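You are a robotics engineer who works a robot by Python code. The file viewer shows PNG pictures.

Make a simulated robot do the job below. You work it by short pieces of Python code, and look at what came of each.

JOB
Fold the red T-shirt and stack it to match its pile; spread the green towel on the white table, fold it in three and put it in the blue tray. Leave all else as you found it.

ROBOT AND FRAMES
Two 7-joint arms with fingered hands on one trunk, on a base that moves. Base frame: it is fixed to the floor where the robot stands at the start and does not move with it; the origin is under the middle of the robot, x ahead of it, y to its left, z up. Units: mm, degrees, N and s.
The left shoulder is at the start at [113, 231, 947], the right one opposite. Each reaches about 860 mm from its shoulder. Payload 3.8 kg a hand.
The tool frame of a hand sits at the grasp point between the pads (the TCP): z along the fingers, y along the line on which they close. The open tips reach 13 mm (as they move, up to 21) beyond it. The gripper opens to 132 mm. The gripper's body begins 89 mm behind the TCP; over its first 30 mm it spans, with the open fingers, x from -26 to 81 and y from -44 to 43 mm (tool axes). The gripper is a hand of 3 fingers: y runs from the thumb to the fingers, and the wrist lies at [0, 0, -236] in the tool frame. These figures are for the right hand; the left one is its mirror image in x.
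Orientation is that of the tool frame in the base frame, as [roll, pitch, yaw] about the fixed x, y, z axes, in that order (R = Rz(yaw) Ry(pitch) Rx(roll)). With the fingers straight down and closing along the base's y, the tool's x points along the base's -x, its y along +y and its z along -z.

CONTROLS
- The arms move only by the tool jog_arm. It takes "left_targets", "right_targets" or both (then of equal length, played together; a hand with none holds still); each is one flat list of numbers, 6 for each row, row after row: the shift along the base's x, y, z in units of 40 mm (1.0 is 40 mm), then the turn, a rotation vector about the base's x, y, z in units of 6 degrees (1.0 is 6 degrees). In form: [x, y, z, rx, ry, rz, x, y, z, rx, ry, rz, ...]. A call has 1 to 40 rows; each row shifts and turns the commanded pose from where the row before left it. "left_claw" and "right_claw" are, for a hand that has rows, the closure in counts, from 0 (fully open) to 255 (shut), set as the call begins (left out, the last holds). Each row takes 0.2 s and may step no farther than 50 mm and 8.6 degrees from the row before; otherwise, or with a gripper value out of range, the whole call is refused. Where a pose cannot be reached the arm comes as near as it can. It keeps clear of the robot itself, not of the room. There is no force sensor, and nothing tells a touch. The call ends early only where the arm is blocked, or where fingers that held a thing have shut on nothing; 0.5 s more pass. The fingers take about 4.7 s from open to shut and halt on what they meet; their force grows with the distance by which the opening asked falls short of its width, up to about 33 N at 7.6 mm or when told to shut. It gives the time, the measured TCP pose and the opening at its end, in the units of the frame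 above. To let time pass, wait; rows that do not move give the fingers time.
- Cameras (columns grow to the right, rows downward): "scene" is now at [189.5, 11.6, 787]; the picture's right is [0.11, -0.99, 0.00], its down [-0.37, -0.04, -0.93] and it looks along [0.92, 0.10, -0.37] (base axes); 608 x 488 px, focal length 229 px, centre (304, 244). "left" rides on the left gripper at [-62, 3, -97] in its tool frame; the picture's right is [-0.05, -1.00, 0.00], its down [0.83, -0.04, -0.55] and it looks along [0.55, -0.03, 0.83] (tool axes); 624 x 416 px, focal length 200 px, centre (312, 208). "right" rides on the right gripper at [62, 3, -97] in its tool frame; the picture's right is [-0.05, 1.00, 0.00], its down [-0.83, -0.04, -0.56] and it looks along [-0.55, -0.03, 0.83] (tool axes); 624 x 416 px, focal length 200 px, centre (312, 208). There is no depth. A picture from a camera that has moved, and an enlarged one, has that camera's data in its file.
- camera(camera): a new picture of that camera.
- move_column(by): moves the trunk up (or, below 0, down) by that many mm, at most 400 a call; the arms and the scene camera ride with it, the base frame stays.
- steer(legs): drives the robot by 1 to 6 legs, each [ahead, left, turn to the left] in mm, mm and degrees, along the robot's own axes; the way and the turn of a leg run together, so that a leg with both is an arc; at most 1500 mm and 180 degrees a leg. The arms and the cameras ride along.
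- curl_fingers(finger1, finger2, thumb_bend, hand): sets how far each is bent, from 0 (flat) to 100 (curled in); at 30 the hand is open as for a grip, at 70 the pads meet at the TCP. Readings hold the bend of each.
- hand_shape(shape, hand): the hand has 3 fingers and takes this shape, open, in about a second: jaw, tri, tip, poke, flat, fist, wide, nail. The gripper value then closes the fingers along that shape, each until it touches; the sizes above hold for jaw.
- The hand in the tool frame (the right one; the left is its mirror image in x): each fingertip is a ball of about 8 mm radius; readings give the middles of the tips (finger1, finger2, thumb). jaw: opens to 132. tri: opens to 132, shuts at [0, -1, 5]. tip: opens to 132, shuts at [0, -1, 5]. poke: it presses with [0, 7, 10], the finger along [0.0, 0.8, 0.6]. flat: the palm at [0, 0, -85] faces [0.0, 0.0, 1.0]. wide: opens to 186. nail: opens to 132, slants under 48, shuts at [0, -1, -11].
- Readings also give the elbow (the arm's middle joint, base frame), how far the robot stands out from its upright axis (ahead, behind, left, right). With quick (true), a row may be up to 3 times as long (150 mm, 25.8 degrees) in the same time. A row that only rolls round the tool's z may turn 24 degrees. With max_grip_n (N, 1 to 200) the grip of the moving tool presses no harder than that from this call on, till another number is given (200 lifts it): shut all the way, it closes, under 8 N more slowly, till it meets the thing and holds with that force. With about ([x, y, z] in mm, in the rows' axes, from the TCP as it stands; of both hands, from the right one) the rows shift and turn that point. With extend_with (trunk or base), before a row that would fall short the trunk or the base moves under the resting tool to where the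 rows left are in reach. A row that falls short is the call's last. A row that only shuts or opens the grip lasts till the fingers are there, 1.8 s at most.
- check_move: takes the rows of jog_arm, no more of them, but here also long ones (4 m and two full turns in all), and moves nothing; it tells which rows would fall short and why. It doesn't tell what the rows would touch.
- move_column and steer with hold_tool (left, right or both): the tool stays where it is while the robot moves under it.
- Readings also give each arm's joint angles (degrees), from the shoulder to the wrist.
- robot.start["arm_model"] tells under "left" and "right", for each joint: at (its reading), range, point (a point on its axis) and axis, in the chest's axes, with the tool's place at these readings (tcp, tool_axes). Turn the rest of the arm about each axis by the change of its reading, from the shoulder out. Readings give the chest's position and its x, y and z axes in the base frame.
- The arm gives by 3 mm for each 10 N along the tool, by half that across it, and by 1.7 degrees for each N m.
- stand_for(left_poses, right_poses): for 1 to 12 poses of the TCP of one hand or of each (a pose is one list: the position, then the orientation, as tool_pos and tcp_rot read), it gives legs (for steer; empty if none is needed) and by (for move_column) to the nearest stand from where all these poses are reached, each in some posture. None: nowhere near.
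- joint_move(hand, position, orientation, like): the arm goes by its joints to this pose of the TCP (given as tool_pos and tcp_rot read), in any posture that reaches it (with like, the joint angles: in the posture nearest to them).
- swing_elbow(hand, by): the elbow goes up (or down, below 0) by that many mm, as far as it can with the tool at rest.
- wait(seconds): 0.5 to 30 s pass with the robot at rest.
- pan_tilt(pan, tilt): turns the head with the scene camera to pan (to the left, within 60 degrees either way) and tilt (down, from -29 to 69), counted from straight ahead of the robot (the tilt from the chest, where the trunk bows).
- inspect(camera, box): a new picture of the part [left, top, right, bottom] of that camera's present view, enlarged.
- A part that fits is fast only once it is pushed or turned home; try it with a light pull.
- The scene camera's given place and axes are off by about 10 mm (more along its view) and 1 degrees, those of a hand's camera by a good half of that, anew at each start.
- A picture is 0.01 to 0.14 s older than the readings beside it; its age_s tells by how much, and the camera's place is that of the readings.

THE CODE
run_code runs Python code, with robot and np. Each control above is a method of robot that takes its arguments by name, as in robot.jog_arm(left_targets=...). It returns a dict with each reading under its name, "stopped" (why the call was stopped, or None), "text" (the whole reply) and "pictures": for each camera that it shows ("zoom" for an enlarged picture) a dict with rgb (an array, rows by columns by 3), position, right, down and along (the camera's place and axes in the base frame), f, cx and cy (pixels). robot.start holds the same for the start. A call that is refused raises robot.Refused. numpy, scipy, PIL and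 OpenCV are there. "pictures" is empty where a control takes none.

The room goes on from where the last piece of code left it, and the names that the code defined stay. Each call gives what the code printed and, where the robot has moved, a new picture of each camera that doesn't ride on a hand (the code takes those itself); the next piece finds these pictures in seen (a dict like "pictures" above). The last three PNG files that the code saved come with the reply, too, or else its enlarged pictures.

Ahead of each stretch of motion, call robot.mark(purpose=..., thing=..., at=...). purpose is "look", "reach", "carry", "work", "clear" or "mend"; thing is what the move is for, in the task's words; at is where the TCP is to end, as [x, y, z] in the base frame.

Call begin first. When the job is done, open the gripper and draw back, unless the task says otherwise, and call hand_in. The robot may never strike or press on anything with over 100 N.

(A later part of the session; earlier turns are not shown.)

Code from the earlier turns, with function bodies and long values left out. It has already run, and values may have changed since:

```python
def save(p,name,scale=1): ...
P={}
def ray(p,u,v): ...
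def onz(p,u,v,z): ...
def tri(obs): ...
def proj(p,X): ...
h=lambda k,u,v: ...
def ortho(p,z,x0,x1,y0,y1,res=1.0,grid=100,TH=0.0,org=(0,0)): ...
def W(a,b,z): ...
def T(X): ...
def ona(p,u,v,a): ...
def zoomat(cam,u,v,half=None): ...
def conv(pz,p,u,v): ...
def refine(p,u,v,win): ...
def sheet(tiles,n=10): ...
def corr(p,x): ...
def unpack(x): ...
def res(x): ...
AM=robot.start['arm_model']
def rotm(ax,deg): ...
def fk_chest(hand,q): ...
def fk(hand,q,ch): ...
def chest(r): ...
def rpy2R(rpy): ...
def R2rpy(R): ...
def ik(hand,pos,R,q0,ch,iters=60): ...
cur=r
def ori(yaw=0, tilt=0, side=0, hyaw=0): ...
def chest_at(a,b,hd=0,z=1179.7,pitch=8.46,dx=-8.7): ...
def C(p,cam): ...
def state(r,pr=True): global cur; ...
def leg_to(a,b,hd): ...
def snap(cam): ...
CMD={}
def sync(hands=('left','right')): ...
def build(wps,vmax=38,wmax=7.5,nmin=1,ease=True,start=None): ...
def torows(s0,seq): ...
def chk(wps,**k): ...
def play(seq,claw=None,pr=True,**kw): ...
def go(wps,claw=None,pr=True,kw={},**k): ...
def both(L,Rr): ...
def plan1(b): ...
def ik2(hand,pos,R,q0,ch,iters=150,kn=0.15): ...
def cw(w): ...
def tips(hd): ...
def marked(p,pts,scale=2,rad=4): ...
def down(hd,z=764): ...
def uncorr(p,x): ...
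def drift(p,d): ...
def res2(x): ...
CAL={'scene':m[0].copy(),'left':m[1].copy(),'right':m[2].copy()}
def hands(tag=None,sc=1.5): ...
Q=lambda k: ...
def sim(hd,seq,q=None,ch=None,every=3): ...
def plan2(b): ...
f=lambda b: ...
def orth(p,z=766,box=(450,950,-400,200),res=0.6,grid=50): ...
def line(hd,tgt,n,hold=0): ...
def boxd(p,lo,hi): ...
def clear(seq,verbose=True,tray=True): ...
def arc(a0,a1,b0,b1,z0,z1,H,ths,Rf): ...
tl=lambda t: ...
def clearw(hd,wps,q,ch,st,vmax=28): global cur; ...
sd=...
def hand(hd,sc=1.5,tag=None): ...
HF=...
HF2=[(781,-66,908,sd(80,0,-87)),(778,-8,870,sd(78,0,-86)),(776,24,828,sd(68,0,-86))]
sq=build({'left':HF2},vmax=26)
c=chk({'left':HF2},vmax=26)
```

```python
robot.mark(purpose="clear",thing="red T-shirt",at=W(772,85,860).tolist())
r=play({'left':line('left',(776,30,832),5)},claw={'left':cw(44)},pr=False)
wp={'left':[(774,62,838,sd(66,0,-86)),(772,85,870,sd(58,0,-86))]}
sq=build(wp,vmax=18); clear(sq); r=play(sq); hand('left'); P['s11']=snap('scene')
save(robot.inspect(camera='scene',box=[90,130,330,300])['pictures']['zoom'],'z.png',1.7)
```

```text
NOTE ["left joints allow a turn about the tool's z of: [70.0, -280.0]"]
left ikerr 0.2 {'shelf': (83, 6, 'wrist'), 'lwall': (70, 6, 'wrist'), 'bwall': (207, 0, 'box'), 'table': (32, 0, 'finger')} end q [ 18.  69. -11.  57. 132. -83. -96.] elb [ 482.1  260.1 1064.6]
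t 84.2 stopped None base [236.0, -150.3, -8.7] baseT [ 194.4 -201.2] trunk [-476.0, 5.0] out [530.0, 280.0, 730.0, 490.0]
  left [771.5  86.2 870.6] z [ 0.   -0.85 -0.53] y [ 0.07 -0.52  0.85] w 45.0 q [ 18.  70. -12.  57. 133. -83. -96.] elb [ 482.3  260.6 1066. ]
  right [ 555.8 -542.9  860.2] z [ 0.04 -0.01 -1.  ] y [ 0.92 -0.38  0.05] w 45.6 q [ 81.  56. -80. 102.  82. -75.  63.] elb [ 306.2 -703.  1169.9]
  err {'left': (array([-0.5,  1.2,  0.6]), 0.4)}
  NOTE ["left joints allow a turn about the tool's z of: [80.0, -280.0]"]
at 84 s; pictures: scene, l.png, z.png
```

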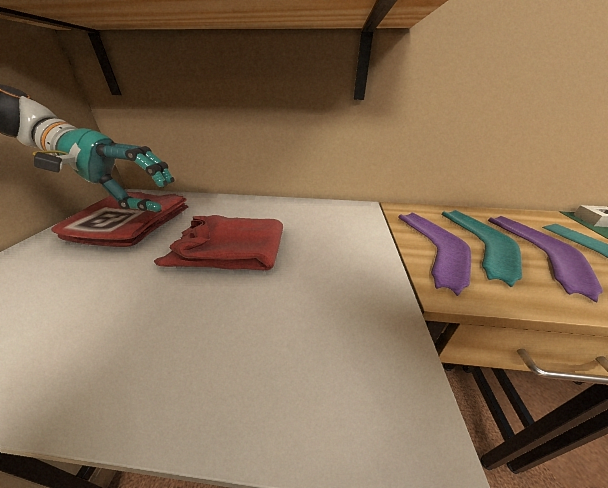

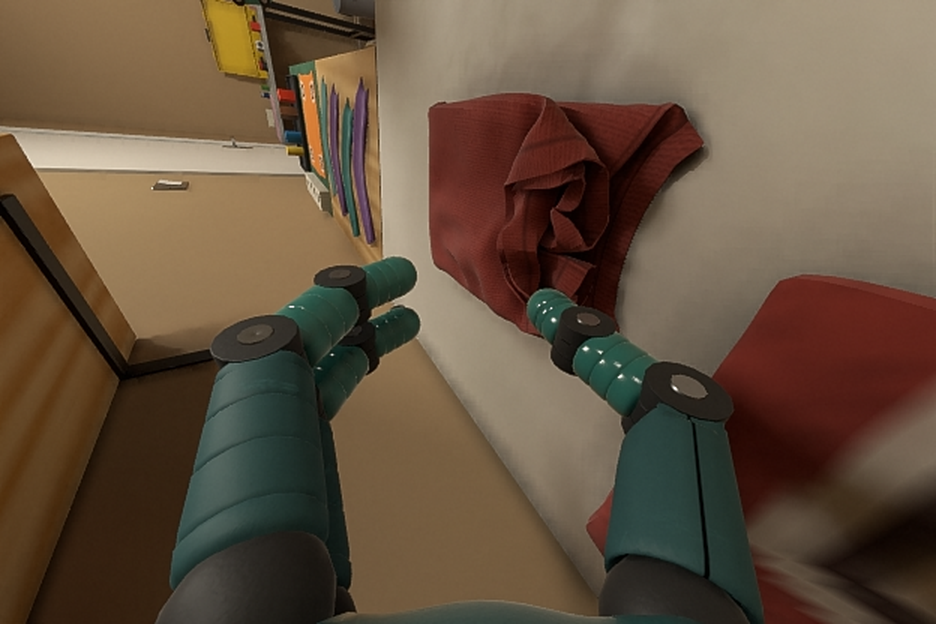

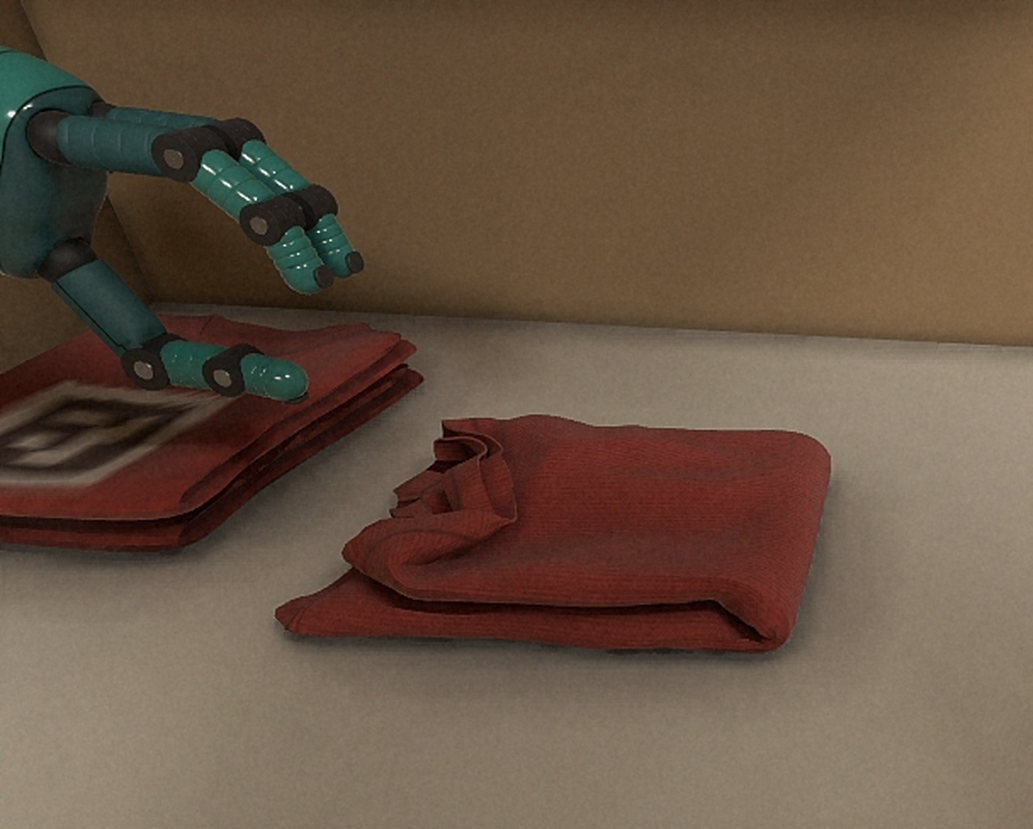

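```python
robot.mark(purpose="reach",thing="red T-shirt",at=W(784,-125,775).tolist())
wp={'left':[(778,-30,865,sd(35,0,-88)),(784,-124,822,sd(0,0,-89))]}
sq=build(wp); clear(sq); r=play(sq,claw={'left':cw(28)})
p=hand('left',tag='12')
orth(p,z=776,box=(660,950,-220,140),res=0.4).save('o1.png')
```

```text
left ikerr 0.1 {'shelf': (3, 6, 'wrist'), 'lwall': (73, 1, 'fore0.0'), 'bwall': (199, 8, 'box'), 'table': (83, 0, 'finger')} end q [ 61.  56. -55.  82.  75. -85. -31.] elb [ 604.2  112.3 1093.9]
t 86.8 stopped None base [236.0, -150.3, -8.7] baseT [ 194.4 -201.2] trunk [-476.0, 5.0] out [560.0, 280.0, 520.0, 490.0]
  left [ 783.9 -122.7  822.4] z [-0.  0. -1.] y [ 0.02 -1.   -0.  ] w 27.6 q [ 60.  55. -54.  82.  74. -86. -31.] elb [ 602.9  112.5 1089.9]
  right [ 555.9 -542.8  860.2] z [ 0.04 -0.01 -1.  ] y [ 0.92 -0.38  0.05] w 45.6 q [ 81.  56. -80. 102.  82. -75.  63.] elb [ 306.2 -703.  1169.9]
  err {'left': (array([-0.1,  1.3,  0.4]), 0.1)}
  NOTE ["left joints allow a turn about the tool's z of: [140.0, -220.0]"]
at 87 s; pictures: scene, l.png, o1.png
```

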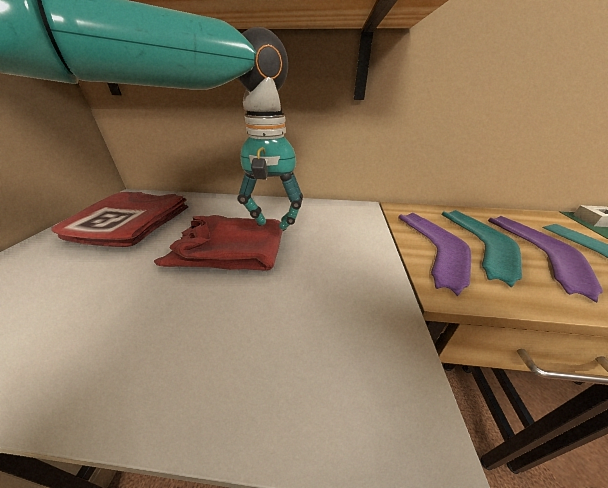

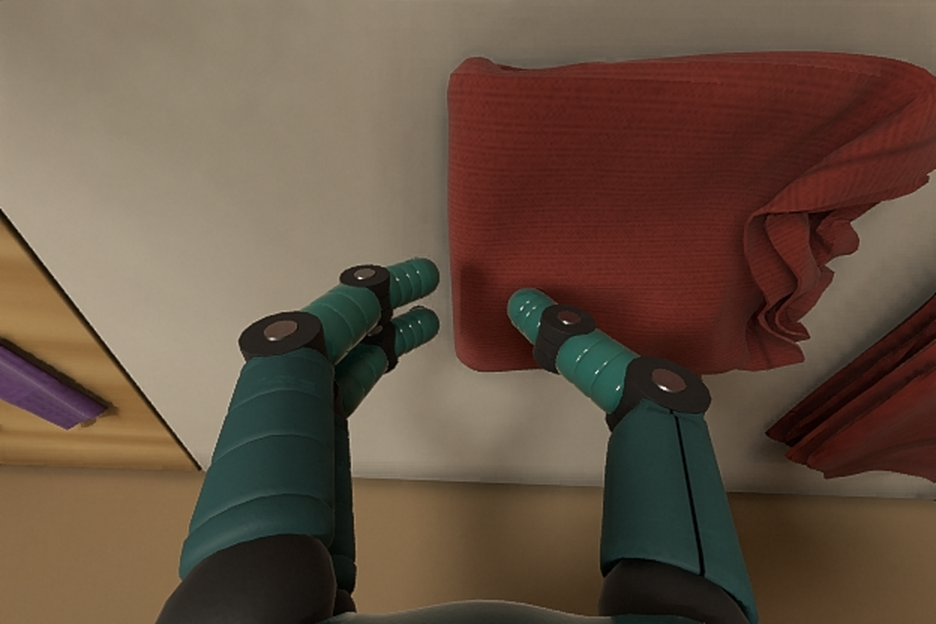

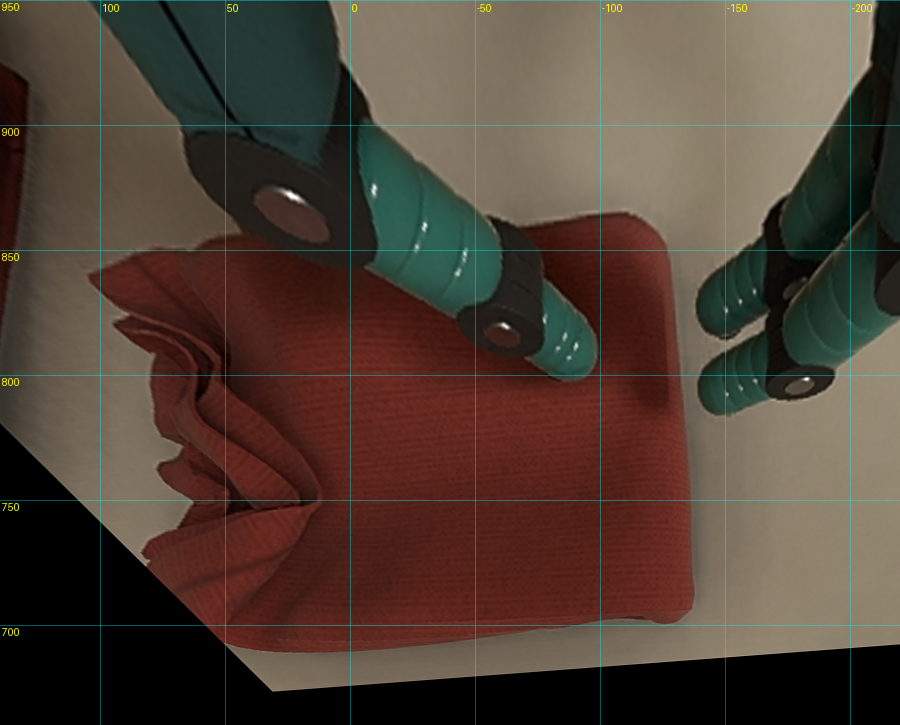

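```python
def safe(wp,claw=None,minc=12,pr=True,**k):
    sq=build(wp,**k); o=clear(sq); c=chk(wp,**k)
    ok=all(v[0]>=minc for hd in o for kk,v in o[hd].items() if kk!='table') and 'every row' in c['text']
    if not ok: print('NOT PLAYED'); return None
    return play(sq,claw,pr)
r=go({'left':[(783,-123.5,795,sd(0,0,-86)),(783,-123.5,774.5)]},vmax=14)
robot.mark(purpose="carry",thing="red T-shirt",at=W(745,238,828).tolist())
r=play({'left':line('left',(782,-110,773.5),5,2)},claw={'left':255})
print(r['left_fingertips']); hand('left')
save(robot.inspect(camera='scene',box=[140,170,320,300])['pictures']['zoom'],'z.png',1.5)
```

```text
t 88.5 stopped None base [236.0, -150.3, -8.7] baseT [ 194.4 -201.2] trunk [-476.0, 5.0] out [560.0, 280.0, 510.0, 490.0]
  left [ 783.2 -121.4  779.6] z [ 0.    0.01 -1.  ] y [ 0.07 -1.   -0.01] w 28.8 q [ 58.  52. -55.  78.  70. -82. -30.] elb [ 598.   104.4 1068.9]
  right [ 554.9 -542.7  859.5] z [ 0.04 -0.01 -1.  ] y [ 0.92 -0.38  0.05] w 45.6 q [ 81.  56. -81. 101.  82. -75.  63.] elb [ 306.2 -703.  1169.9]
  err {'left': (array([0.2, 2.1, 5.1]), 0.5)}
  NOTE ["left joints allow a turn about the tool's z of: [140.0, -270.0]"]
t 90.4 stopped None base [236.0, -150.2, -8.7] baseT [ 194.4 -201.1] trunk [-476.0, 5.0] out [560.0, 280.0, 520.0, 490.0]
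  left [ 782.9 -109.8  778.7] z [ 0.  0. -1.] y [ 0.07 -1.   -0.  ] w 7.2 q [ 56.  54. -54.  79.  71. -81. -30.] elb [ 594.2  115.6 1070. ]
  right [ 555.2 -542.8  860. ] z [ 0.04 -0.01 -1.  ] y [ 0.92 -0.38  0.05] w 45.6 q [ 81.  56. -80. 101.  82. -75.  63.] elb [ 306.2 -703.  1169.9]
  err {'left': (array([0.9, 0.2, 5.2]), 0.3)}
  NOTE ["left joints allow a turn about the tool's z of: [140.0, -270.0]"]
[[-11.3, 2.5, 3.6], [11.8, 0.9, 3.9], [-0.2, -17.0, 2.7]]
at 90 s; pictures: scene, l.png, z.png
```

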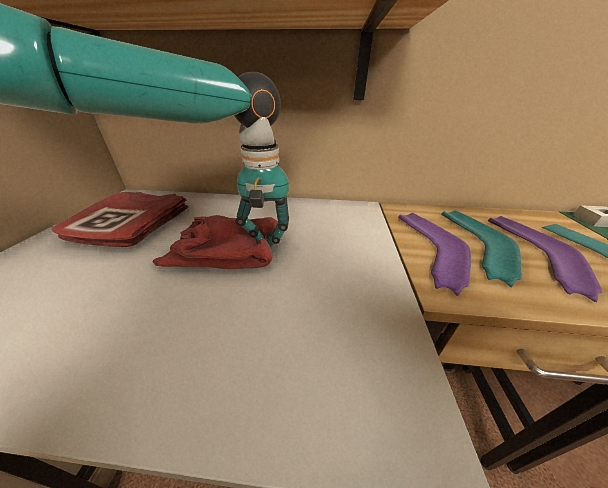

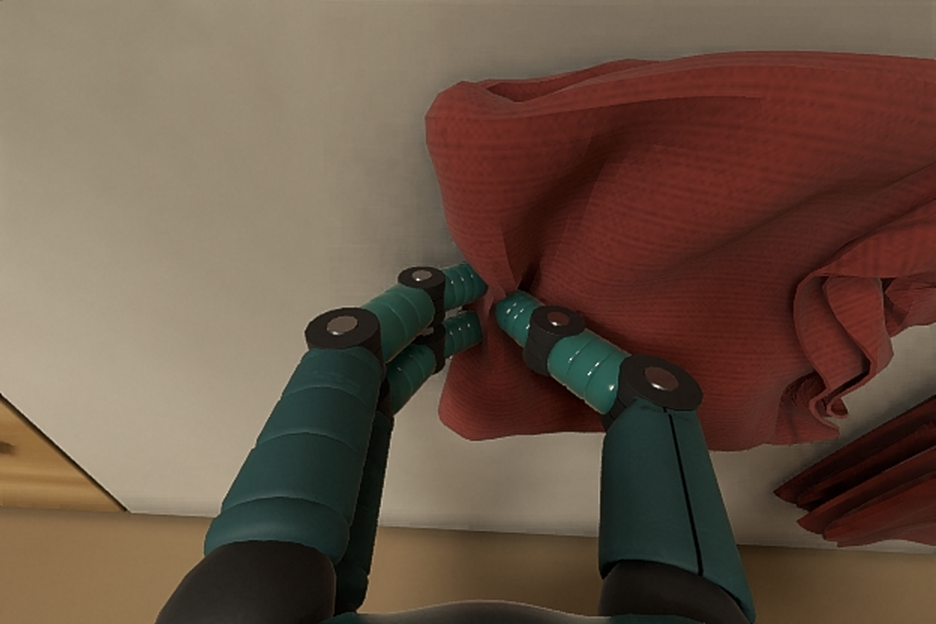

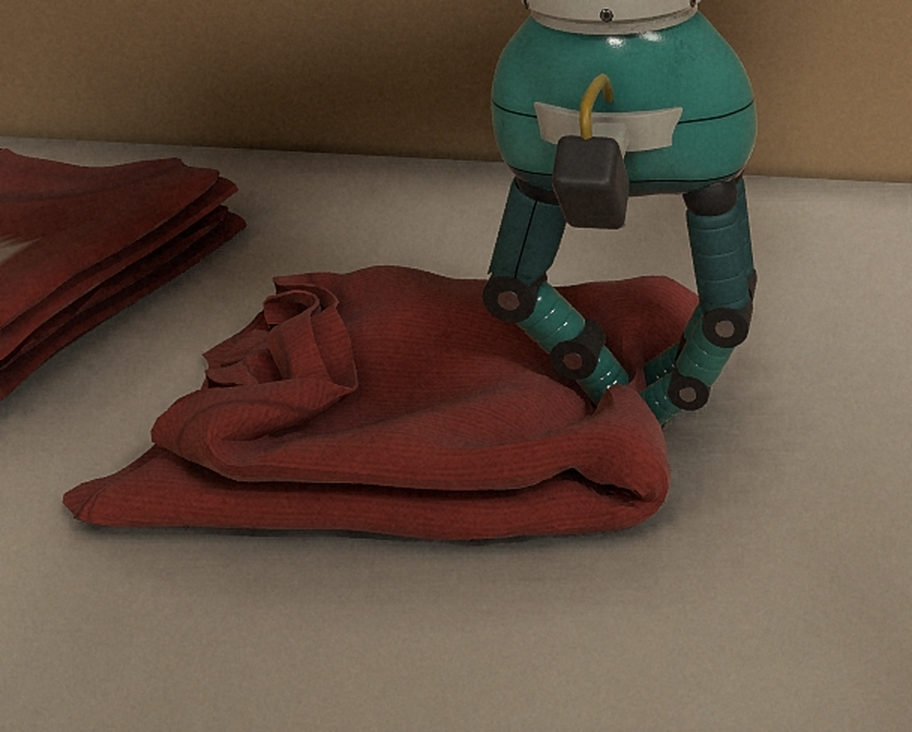

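```python
def od(psi,t,roll=0): return ori(psi,t,roll,psi)
wp={'left':[(776,-95,815,od(-86,18)),(755,-45,885,od(-82,42)),(735,20,965,od(-72,57)),(730,70,1030,od(-55,66))]}
r=safe(wp,vmax=28)
if r:
    hand('left'); P['s13']=snap('scene')
    save(robot.inspect(camera='scene',box=[60,60,300,290])['pictures']['zoom'],'z.png',1.7)
```

```text
left ikerr 0.3 {'shelf': (31, 4, 'wrist'), 'lwall': (-5, 14, 'fore0.0'), 'bwall': (202, 0, 'box'), 'table': (45, 0, 'finger')} end q [-39.  76.  39. 112. 136. -36. -61.] elb [ 323.8  343.  1151. ]
15 rows: every row is in reach
left fingertips at the last pose, as now bent (base frame): [[689.0, 228.0, 1030.0], [705.0, 246.0, 1029.0], [689.0, 243.0, 1014.0]]
NOT PLAYED
at 90 s; pictures: scene
```

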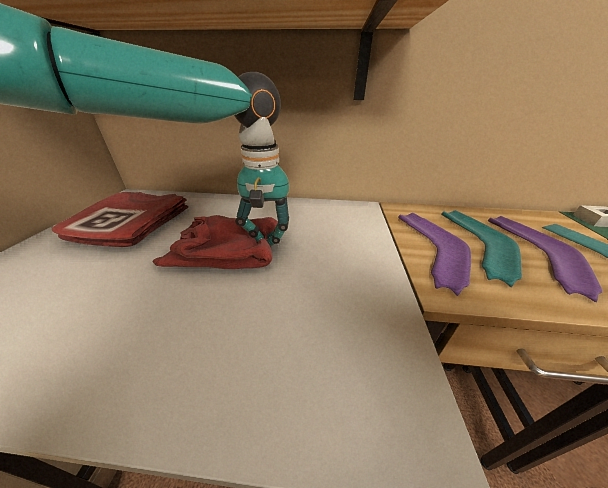

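```python
def swivel(hd,pos,R_,q0,ch,step=6,n=40):
    rng=np.array(AM[hd]['range']); q0,e_,pts=ik(hd,pos,R_,q0,ch,iters=200); out=[(q0,T(pts[3]))]
    for sg in (1,-1):
        q=q0.copy(); prev=None; res_=[]
        for i in range(n):
            p,Rc,pts,axs=fk(hd,q,ch); J=np.vstack([np.cross(axs,p-pts).T,200*axs.T]); v=np.linalg.svd(J)[2][-1]
            v=v*(sg*np.sign(v[2]) if prev is None else np.sign(v@prev)); prev=v
            q2=q+v*step
            if np.any(q2<rng[:,0]+1) or np.any(q2>rng[:,1]-1): break
            q,e_,pts=ik(hd,pos,R_,q2,ch); res_.append((q,T(pts[3])))
        out=out+res_ if sg==1 else res_[::-1]+out
    return out
def swing(hd,pos,R_,q0,ch,by):
    S=swivel(hd,pos,R_,q0,ch,step=3,n=60); i0=int(np.argmin([np.abs(s_[0]-q0).max() for s_ in S])); z0=S[i0][1][2]
    d=1 if i0+1<len(S) and (S[i0+1][1][2]-z0)*by>0 else -1; i=i0
    while 0<=i+d<len(S) and abs(S[i][1][2]-z0)<abs(by) and (S[i+d][1][2]-S[i][1][2])*by>0: i+=d
    return S[i]
ch=chest(cur); q0=np.array(cur['left_joint angles'],float)
PATH=[(776,-95,815,od(-86,18)),(755,-55,885,od(-78,40)),(738,-15,965,od(-55,54)),(740,30,1035,od(-28,66)),(800,150,1045,od(-8,76)),(900,228,1040,od(0,79)),(950,238,1028,od(0,80)),(935,238,1000,od(0,79)),(850,238,915,od(0,74)),(775,238,848,od(0,66)),(745,238,828,od(0,60))]
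for by in (0,-80,-130):
    q=q0 if by==0 else swing('left',*CMD['left'],q0,ch,by)[0]
    print('by',by,q.round(0)); clearw('left',PATH,q,ch,CMD['left'])
```

```text
by 0 [ 56.  54. -54.  79.  71. -81. -30.]
left ikerr 0.3 {'shelf': (9, 20, 'finger'), 'lwall': (-3, 13, 'fore0.0'), 'bwall': (110, 25, 'finger'), 'table': (36, 36, 'finger')} end q [-30.  53.  17. 109.  13. -25.  50.] elb [ 261.5  308.3 1029.1]
   left 0 [ 781.7 -108.7  778.8] err 0 [ 55.  55. -53.  80.  72. -79. -31.] elb [ 589.5  125.3 1069.2] wr [ 780.9  -98.1 1015. ]
   left 4 [765.8 -75.5 850.4] err 0 [ 35.  73. -34.  95.  94. -60. -41.] elb [ 526.   235.7 1097.4] wr [ 747.8   39.3 1056.2]
   left 8 [741.2 -27.5 940.6] err 0 [ -6.  94.  -4. 113. 116. -26. -39.] elb [ 436.8  309.8 1189.9] wr [ 656.4  130.7 1094.3]
   left 12 [ 737.3   14.4 1022.9] err 0 [-45.  86.  37. 131.  45. -20.  43.] elb [ 356.5  337.9 1200.7] wr [ 566.8  136.6 1132.1]
   left 16 [ 768.7   96.7 1043. ] err 0 [-33.  68.  34. 131.  27. -33.  52.] elb [ 312.5  337.1 1107.2] wr [ 553.2  159.8 1117. ]
   left 20 [ 836.2  188.9 1044.1] err 0 [-23.  65.  30. 116.  21. -31.  52.] elb [ 332.1  324.5 1071.7] wr [ 606.3  207.6 1096.2]
   left 24 [ 941.3  236.8 1033.5] err 0 [ -1.  69.  15.  90.  20. -22.  51.] elb [ 416.1  298.2 1065.4] wr [ 708.7  236.8 1075.8]
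   left 28 [894.  238.  954.7] err 0 [ -9.  60.  17.  95.  13. -21.  50.] elb [ 370.8  294.4 1023.2] wr [ 664.2  237.9 1010.1]
   left 32 [812.5 238.  879.6] err 0 [-21.  52.  18. 103.  10. -21.  50.] elb [ 300.7  296.2 1006.7] wr [590.4 237.9 960.8]
   left 36 [745. 238. 828.] err 0 [-30.  53.  17. 109.  13. -25.  50.] elb [ 261.5  308.3 1029.1] wr [540.1 237.9 946.2]
by -80 [ 43.  38. -22.  78.  46. -99. -42.]
left ikerr 0.1 {'shelf': (9, 20, 'finger'), 'lwall': (115, 25, 'box'), 'bwall': (110, 25, 'finger'), 'table': (36, 36, 'finger')} end q [-10.  16.  45. 110.  42. -49. -18.] elb [260.9 152.  882.7]
   left 0 [ 781.7 -108.7  778.8] err 0 [ 42.  38. -20.  79.  48. -98. -42.] elb [550.5  89.7 982. ] wr [ 780.9  -98.1 1015. ]
   left 4 [765.8 -75.5 850.4] err 0 [ 25.  44.   4.  95.  67. -92. -46.] elb [493.4 167.3 965. ] wr [ 747.9   39.3 1056.2]
   left 8 [741.2 -27.5 940.6] err 0 [  9.  41.  27. 114.  75. -84. -33.] elb [411.8 206.6 939.5] wr [ 656.3  131.  1094.2]
   left 12 [ 737.3   14.4 1022.9] err 0 [  3.  34.  39. 133.  61. -78.  -9.] elb [368.2 199.3 917.6] wr [ 566.8  136.5 1132.2]
   left 16 [ 768.7   96.7 1043. ] err 0 [  2.  27.  45. 133.  46. -70.  -5.] elb [349.3 176.8 898.9] wr [ 553.2  159.8 1117. ]
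   left 20 [ 836.2  188.9 1044.1] err 0 [  8.  28.  48. 118.  40. -59.  -9.] elb [381.4 169.5 902.9] wr [ 606.3  207.6 1096.3]
   left 24 [ 941.3  236.8 1033.5] err 0 [ 20.  35.  45.  92.  38. -46. -16.] elb [455.4 164.4 934.3] wr [ 708.7  236.8 1075.9]
   left 28 [894.  238.  954.7] err 0 [ 11.  28.  45.  96.  41. -42. -19.] elb [396.4 159.5 902.6] wr [ 664.2  237.9 1010.2]
   left 32 [812.5 238.  879.6] err 0 [ -2.  20.  45. 104.  43. -43. -20.] elb [314.4 153.8 882.6] wr [590.5 237.9 960.9]
   left 36 [745. 238. 828.] err 0 [-10.  16.  45. 110.  42. -49. -18.] elb [260.9 152.  882.7] wr [540.2 237.9 946.3]
by -130 [  40.   20.    3.   78.   19. -109.  -59.]
left ikerr 0.1 {'shelf': (9, 20, 'finger'), 'lwall': (115, 25, 'box'), 'bwall': (110, 25, 'finger'), 'table': (36, 36, 'finger')} end q [ 30.  -2.  90. 111.  32. -80. -61.] elb [411.3 -22.3 875.2]
   left 0 [ 781.7 -108.7  778.8] err 0 [  40.   20.    5.   79.   21. -110.  -59.] elb [517.9  20.  935.3] wr [ 780.9  -98.1 1015. ]
   left 4 [765.8 -75.5 850.4] err 0 [  30.   23.   24.   95.   44. -111.  -60.] elb [485.4  69.1 916. ] wr [ 747.9   39.3 1056.2]
   left 8 [741.2 -27.5 940.6] err 0 [  24.   18.   44.  115.   56. -111.  -45.] elb [443.4  73.4 892.2] wr [ 656.3  131.  1094.2]
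   left 12 [ 737.3   14.4 1022.9] err 0 [  29.    8.   58.  135.   46. -111.  -32.] elb [443.6  18.8 886.4] wr [ 566.8  136.5 1132.2]
   left 16 [ 768.7   96.7 1043. ] err 0 [  41.    2.   75.  135.   33. -104.  -44.] elb [476.4 -41.9 910.1] wr [ 553.2  159.8 1117.1]
   left 20 [ 836.2  188.9 1044.1] err 0 [ 46.   8.  81. 119.  28. -88. -51.] elb [511.6 -23.9 932.4] wr [ 606.4  207.6 1096.3]
   left 24 [ 941.3  236.8 1033.5] err 0 [ 51.  18.  81.  93.  25. -68. -57.] elb [550.7   7.2 967.5] wr [ 708.7  236.8 1075.9]
   left 28 [894.  238.  954.7] err 0 [ 44.  11.  84.  97.  31. -69. -61.] elb [508.   -3.2 927.4] wr [ 664.2  238.  1010.2]
   left 32 [812.5 238.  879.6] err 0 [ 36.   3.  88. 105.  34. -74. -63.] elb [450.5 -17.  891.5] wr [590.5 238.  960.9]
   left 36 [745. 238. 828.] err 0 [ 30.  -2.  90. 111.  32. -80. -61.] elb [411.3 -22.3 875.2] wr [540.2 238.  946.3]
at 90 s; pictures: none, as the robot has not moved
```

```python
r=state(robot.swing_elbow(hand='left',by=-70)); 
PATH=[(776,-95,815,od(-86,18)),(755,-55,885,od(-78,40)),(738,-15,965,od(-55,54)),(740,30,1032,od(-28,66))]
r=safe({'left':PATH},vmax=28)
if r:
    hand('left'); P['s13']=snap('scene')
    save(robot.inspect(camera='scene',box=[60,60,300,290])['pictures']['zoom'],'z.png',1.7)
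```

```text
t 91.7 stopped None base [236.0, -150.3, -8.7] baseT [ 194.4 -201.2] trunk [-476.0, 5.0] out [560.0, 280.0, 500.0, 490.0]
  left [ 782.9 -110.8  778.6] z [ 0.  0. -1.] y [ 0.07 -1.    0.  ] w 7.5 q [ 46.  43. -29.  78.  53. -95. -38.] elb [ 567.1   96.3 1003.9]
  right [ 555.4 -543.1  860.5] z [ 0.05 -0.02 -1.  ] y [ 0.92 -0.38  0.05] w 45.6 q [ 82.  56. -80. 102.  82. -75.  64.] elb [ 306.2 -703.9 1169.9]
left ikerr 0.3 {'shelf': (31, 4, 'wrist'), 'lwall': (81, 11, 'fore0.0'), 'bwall': (202, 0, 'box'), 'table': (44, 0, 'finger')} end q [ -6.  40.  36. 137.  54. -65.   5.] elb [339.7 241.7 945.2]
16 rows: every row is in reach
left fingertips at the last pose, as now bent (base frame): [[714.0, 191.0, 1032.0], [720.0, 214.0, 1031.0], [707.0, 205.0, 1016.0]]
t 95.5 stopped None base [236.0, -150.3, -8.7] baseT [ 194.4 -201.2] trunk [-476.0, 5.0] out [530.0, 280.0, 530.0, 490.0]
  left [ 739.7   31.9 1032.4] z [ 0.81 -0.43 -0.41] y [ 0.36 -0.19  0.91] w 6.3 q [ -4.  38.  36. 137.  54. -67.   3.] elb [341.3 230.7 936. ]
  right [ 555.9 -542.9  860.3] z [ 0.04 -0.02 -1.  ] y [ 0.92 -0.38  0.05] w 45.6 q [ 81.  56. -81. 101.  82. -75.  63.] elb [ 306.3 -702.9 1171. ]
  err {'left': (array([-0.3,  1.9,  0.4]), 0.2)}
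  NOTE ["left joints allow a turn about the tool's z of: [260.0, -210.0]"]
at 96 s; pictures: scene, l.png, z.png
```

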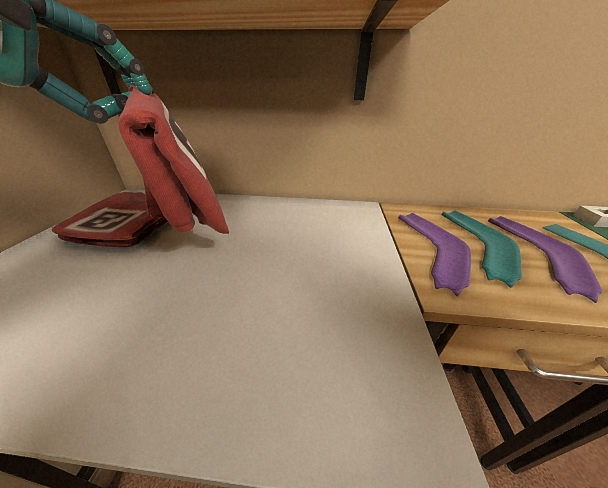

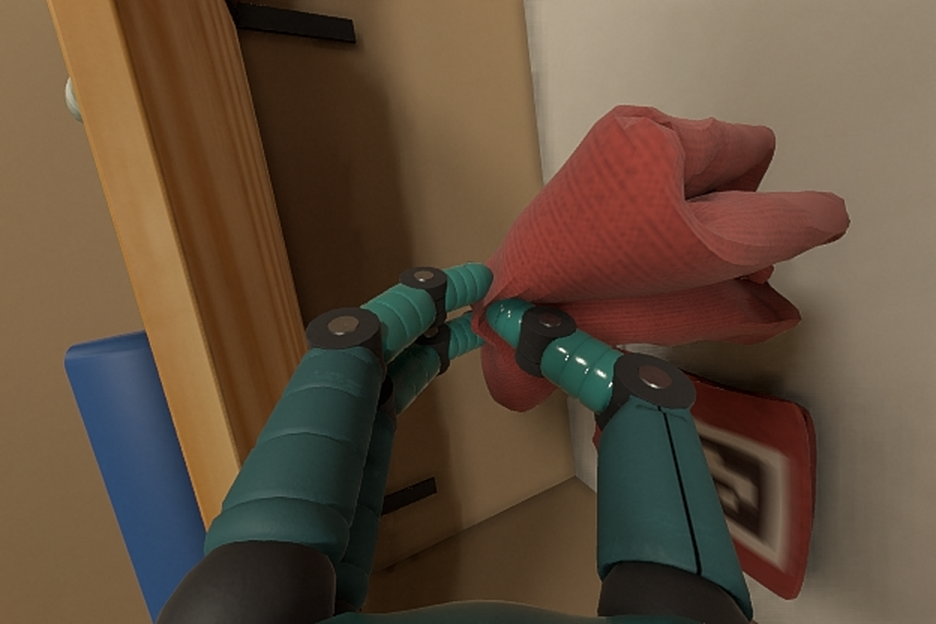

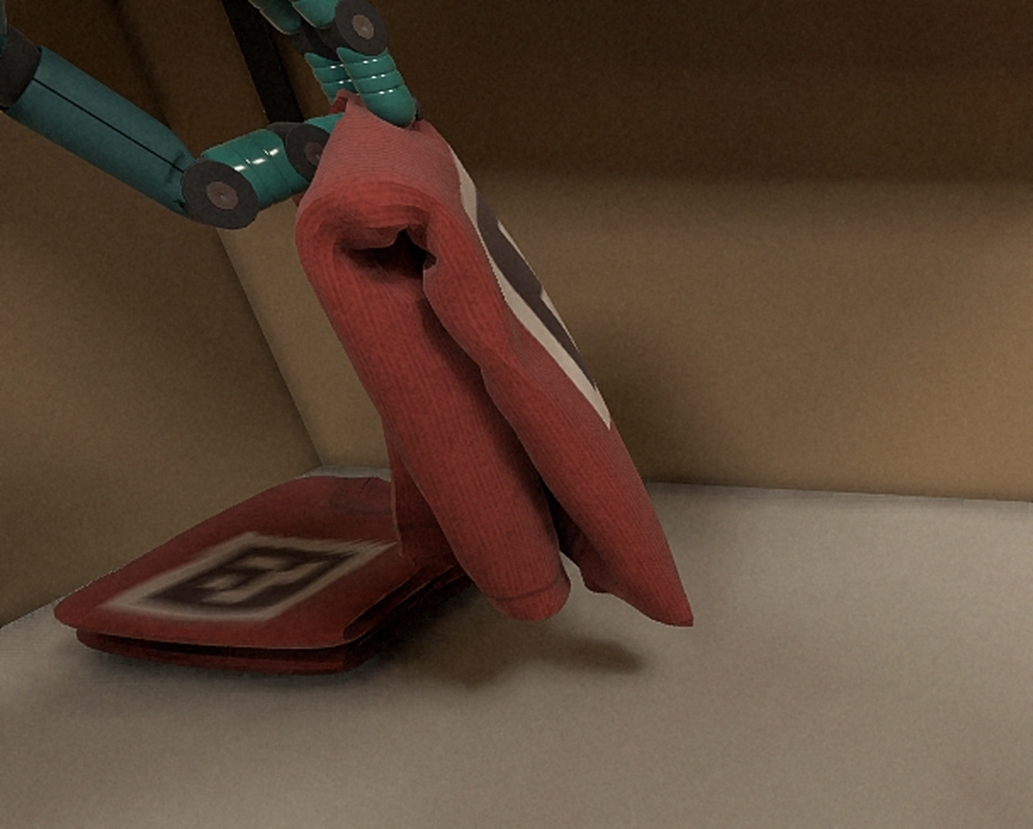

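```python
def zoom(cam,box,name='z.png',sc=1.5):
    p=C(robot.inspect(camera=cam,box=box)['pictures']['zoom'],cam); save(p,name,sc); return p
zs=C(robot.inspect(camera='scene',box=[60,60,300,290])['pictures']['zoom'],'scene'); pl=snap('left'); P['l13']=pl
for nm,a_,b_ in [('collar tip',(692,625),(772,135)),('hem corner',(535,618),(848,215)),('fold corner',(350,195),(630,110))]:
    x,e_=tri([(zs,a_[0]/1.7,a_[1]/1.7),(pl,b_[0]/1.5,b_[1]/1.5)]); print(nm,T(x),e_)
# pile from earlier views
zp=corr(P['z_pile'],CAL['scene']); l3=Q('l3')
print('pile far right corner',[ (T(x),e_) for x,e_ in [tri([(zp,750/1.5,217/1.5),(l3,102/2,425/2)])]])
print('pile collar tip R',[ (T(x),e_) for x,e_ in [tri([(zp,672/1.5,211/1.5),(l3,107/2,481/2)])]])
print('pile collar tip L',[ (T(x),e_) for x,e_ in [tri([(zp,445/1.5,223/1.5),(l3,197/2,583/2)])]])
sheet([orth(pl,z=795,box=(660,1040,100,420),res=0.5),orth(zs,z=798,box=(660,1040,100,420),res=0.5)],2).save('o2.png')
```

```text
collar tip [742.7 -43.2 810.7] [4.0, 4.0]
hem corner [702.9  13.2 835.3] [4.3, 4.3]
fold corner [ 671.    -7.8 1016.2] [6.2, 6.2]
pile far right corner [(array([928.8, 147. , 792. ]), [5.4, 5.4])]
pile collar tip R [(array([960. , 191.6, 786.7]), [2.6, 2.6])]
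pile collar tip L [(array([953.2, 288.5, 790.4]), [0.5, 0.5])]
at 96 s; pictures: o2.png
```

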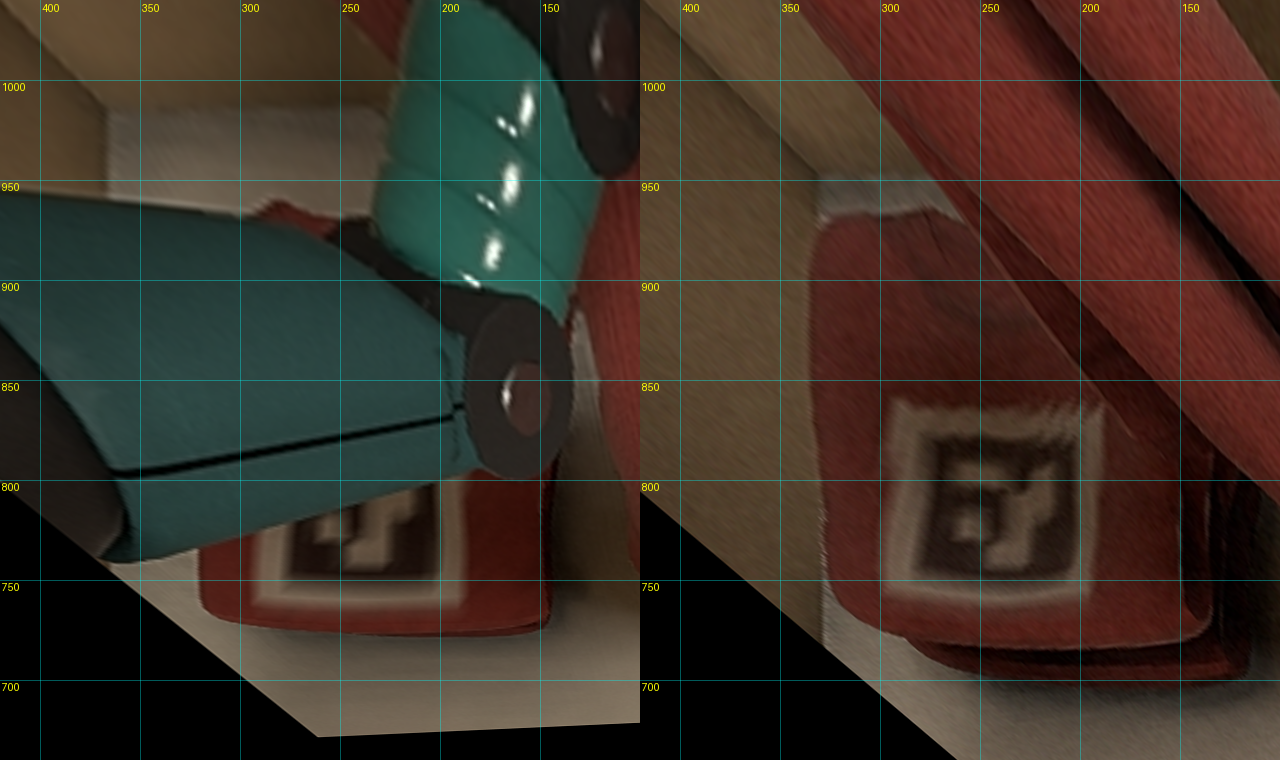

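```python
r=safe({'left':[(790,140,1038,od(-9,77)),(872,222,1038,od(0,81)),(928,237,1030,od(0,81))]},vmax=24,minc=10)
if r:
    hand('left',tag='14'); zs=zoom('scene',[20,60,240,270],sc=1.7)
```

```text
left ikerr 0.1 {'shelf': (16, 8, 'finger'), 'lwall': (109, 0, 'fore0.0'), 'bwall': (130, 14, 'finger'), 'table': (94, 10, 'fore0.0')} end q [ 13.  39.  40.  94.  39. -40.  -8.] elb [427.9 194.3 938.3]
15 rows: every row is in reach
left fingertips at the last pose, as now bent (base frame): [[853.0, 438.0, 1029.0], [848.0, 461.0, 1028.0], [846.0, 448.0, 1016.0]]
t 99.3 stopped None base [236.0, -150.3, -8.7] baseT [ 194.4 -201.2] trunk [-476.0, 5.0] out [530.0, 280.0, 710.0, 490.0]
  left [ 928.   238.8 1029.7] z [ 0.99  0.   -0.16] y [0.16 0.   0.99] w 6.0 q [ 13.  39.  40.  94.  39. -40.  -8.] elb [427.5 195.6 939. ]
  right [ 556.  -542.8  860.2] z [ 0.04 -0.02 -1.  ] y [ 0.92 -0.38  0.05] w 45.6 q [ 81.  56. -80. 101.  82. -75.  63.] elb [ 306.4 -702.8 1170. ]
  err {'left': (array([-0. ,  1.8, -0.3]), 0.1)}
  NOTE ["left joints allow a turn about the tool's z of: [320.0, -300.0]"]
at 100 s; pictures: scene, l.png, z.png
```

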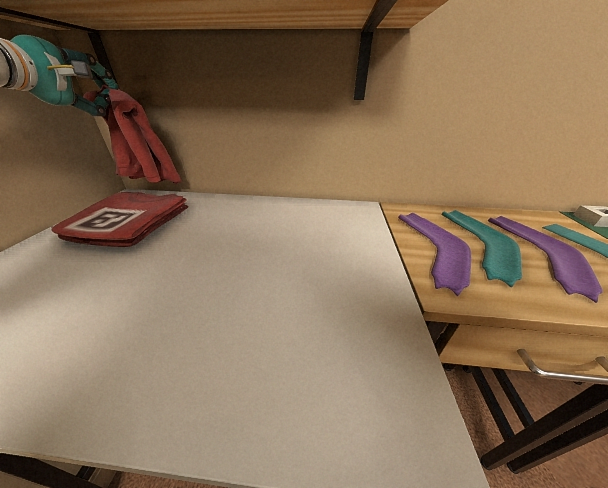

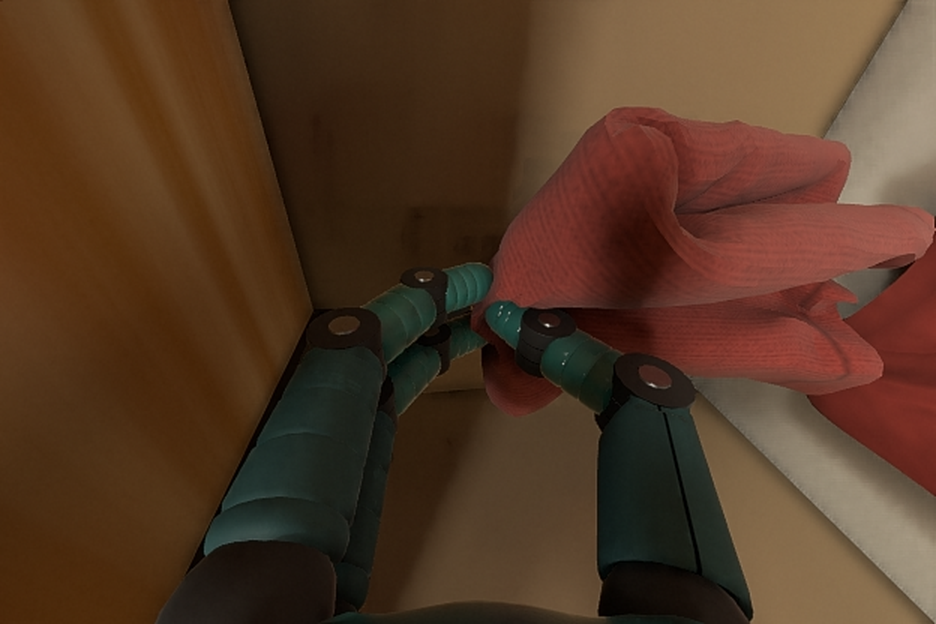

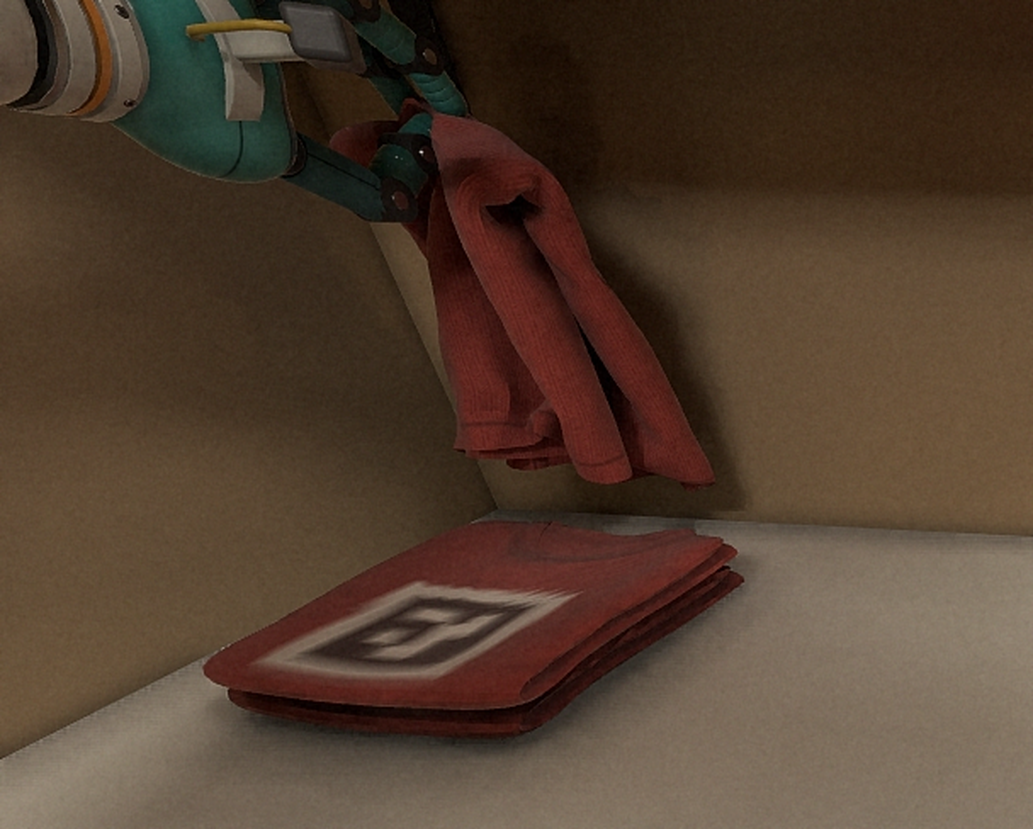

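```python
pl=P['l14']
for nm,a_,b_ in [('collar tip R',(713,485),(848,150)),('hem corner R',(605,482),(932,228)),('hem corner L',(460,445),(880,368)),('collar L',(515,467),(855,297)),('fold corner R',(510,180),(630,112)),('fold corner L',(335,140),(515,408))]:
    x,e_=tri([(zs,a_[0]/1.7,a_[1]/1.7),(pl,b_[0]/1.5,b_[1]/1.5)]); print(nm,T(x),e_)
x,e_=tri([(zs,497/1.7,511/1.7),(pl,690/1.5,385/1.5)]);print('corner?',T(x),e_)
marked(zs,np.r_[tips('left'),[W(1038,409,762),W(723,147,795),W(723,324,795),W(952,190,790),W(952,288,790)]],1.7).save('z.png')
```

```text
collar tip R [978.9 180.1 814.9] [2.2, 2.2]
hem corner R [916.8 205.2 838.5] [5.2, 5.2]
hem corner L [883.1 254.8 869.1] [8.9, 8.9]
collar L [908.2 242.8 851.3] [13.8, 13.8]
fold corner R [ 887.9  172.9 1007.2] [5.7, 5.7]
fold corner L [ 901.8  273.4 1015.9] [4.0, 4.0]
corner? [1009.8  396.3  771. ] [4.7, 4.7]
at 100 s; pictures: z.png
```

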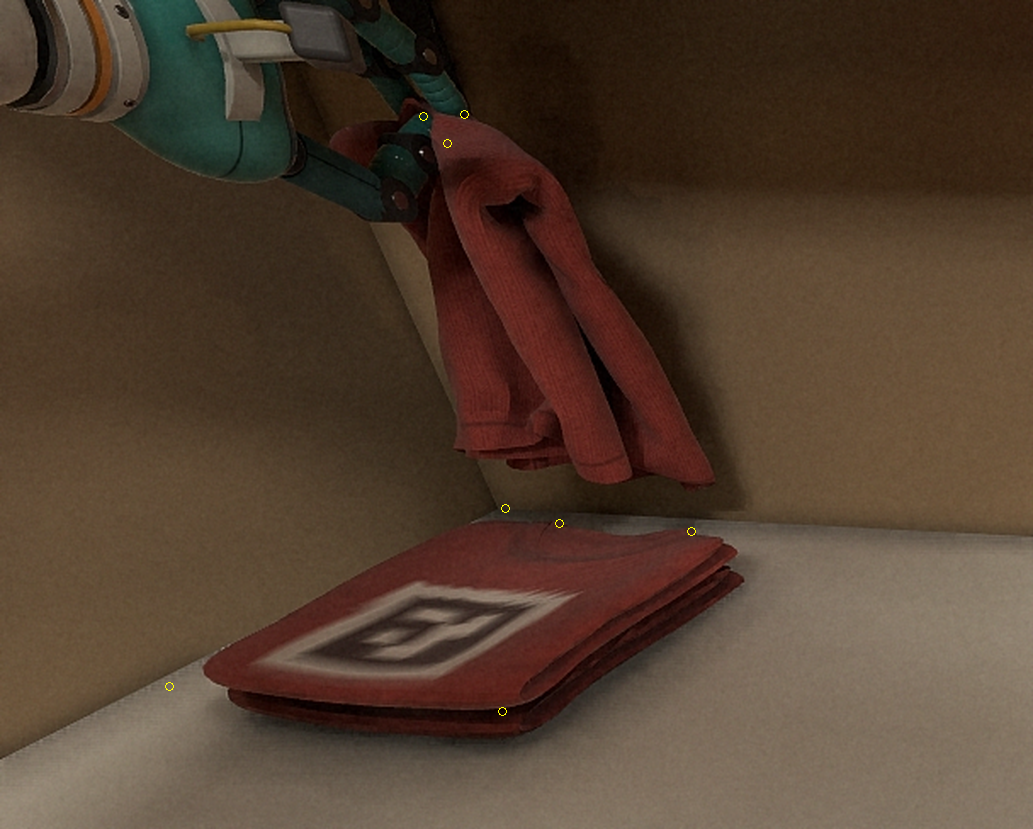

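```python
r=safe({'left':[(930,237,1006,od(0,80)),(897,237,968,od(0,77)),(828,237,903,od(0,70)),(775,237,862,od(0,64))]},vmax=20,minc=10)
if r:
    hand('left',tag='15'); zs=zoom('scene',[10,120,220,280],sc=1.7)
```

```text
left ikerr 0.2 {'shelf': (33, 0, 'finger'), 'lwall': (116, 0, 'box'), 'bwall': (128, 1, 'finger'), 'table': (65, 13, 'finger')} end q [-11.  24.  40. 109.  41. -44.  -8.] elb [274.1 190.3 901.8]
14 rows: every row is in reach
left fingertips at the last pose, as now bent (base frame): [[704.0, 402.0, 860.0], [698.0, 425.0, 859.0], [693.0, 412.0, 850.0]]
t 104.2 stopped None base [236.0, -150.3, -8.7] baseT [ 194.4 -201.2] trunk [-476.0, 5.0] out [530.0, 280.0, 650.0, 490.0]
  left [774.7 238.3 862. ] z [ 0.9  -0.   -0.44] y [0.44 0.   0.9 ] w 6.3 q [-11.  25.  40. 109.  41. -44.  -8.] elb [273.3 191.4 902.9]
  right [ 555.9 -542.9  860.2] z [ 0.04 -0.02 -1.  ] y [ 0.92 -0.38  0.05] w 45.6 q [ 82.  56. -80. 102.  82. -75.  64.] elb [ 306.  -703.9 1169.9]
  err {'left': (array([-0.3,  1.3,  0. ]), 0.1)}
  NOTE ["left joints allow a turn about the tool's z of: [320.0, -290.0]"]
at 104 s; pictures: scene, l.png, z.png
```

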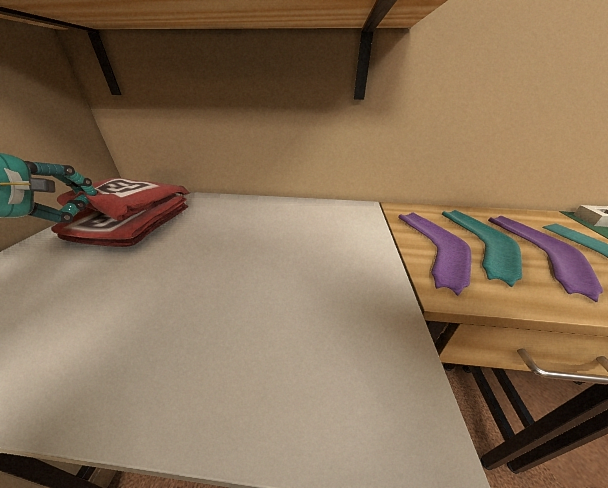

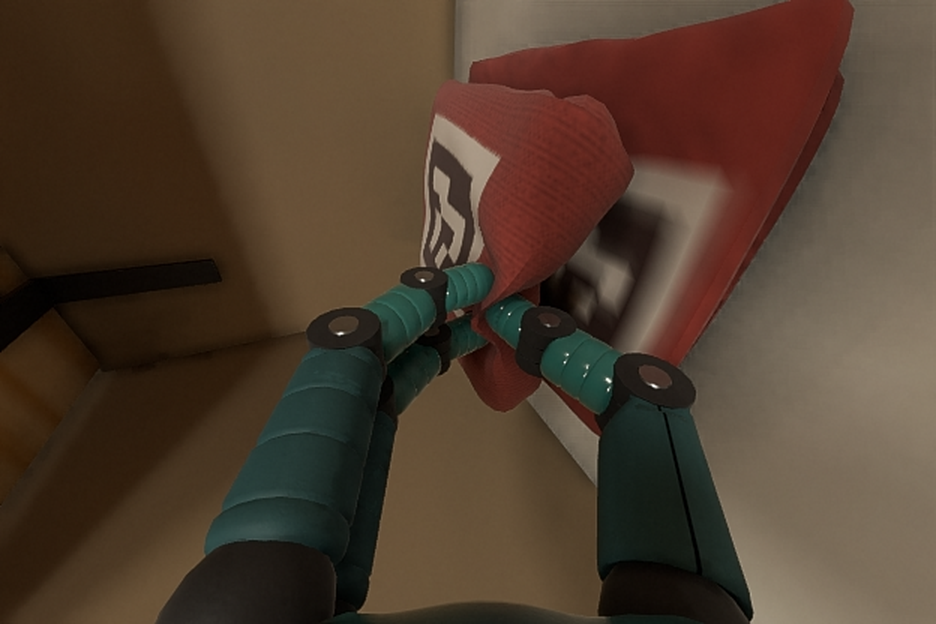

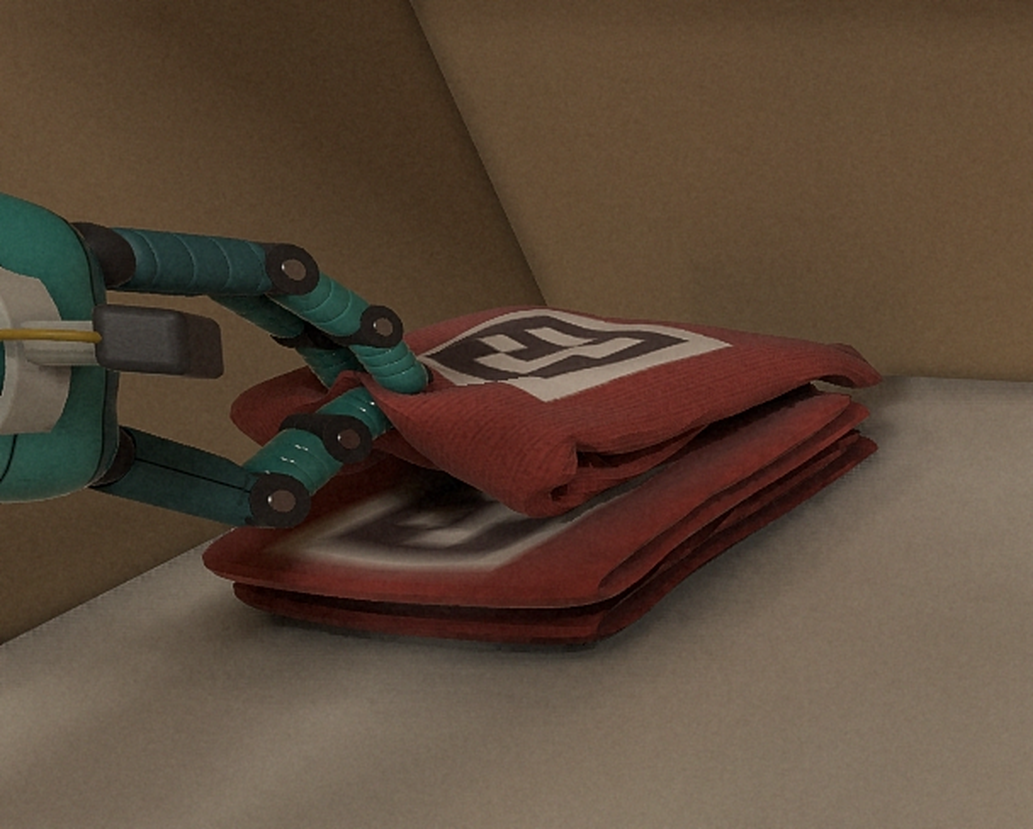

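```python
r=safe({'left':[(752,236,843,od(0,60)),(735,236,826,od(0,56))]},vmax=12,minc=10)
if r:
    hand('left',tag='16'); zs=zoom('scene',[10,120,220,280],sc=1.7)
```

```text
left ikerr 0.1 {'shelf': (190, 0, 'finger'), 'lwall': (116, 0, 'box'), 'bwall': (269, 0, 'finger'), 'table': (39, 6, 'finger')} end q [-15.  23.  39. 112.  40. -49.  -7.] elb [247.8 192.3 905.6]
7 rows: every row is in reach
left fingertips at the last pose, as now bent (base frame): [[665.0, 392.0, 823.0], [659.0, 415.0, 822.0], [653.0, 401.0, 814.0]]
t 105.8 stopped None base [236.0, -150.3, -8.7] baseT [ 194.4 -201.2] trunk [-476.0, 5.0] out [530.0, 280.0, 640.0, 490.0]
  left [735.4 237.5 826.3] z [ 0.83  0.   -0.56] y [0.56 0.   0.83] w 6.0 q [-15.  23.  39. 112.  40. -49.  -7.] elb [248.  193.4 907. ]
  right [ 555.8 -543.   860.1] z [ 0.04 -0.01 -1.  ] y [ 0.92 -0.38  0.05] w 45.6 q [ 82.  56. -80. 102.  82. -75.  64.] elb [ 306.  -703.9 1169.9]
  err {'left': (array([0.4, 1.5, 0.3]), 0.1)}
  NOTE ["left joints allow a turn about the tool's z of: [320.0, -290.0]"]
at 106 s; pictures: scene, l.png, z.png
```

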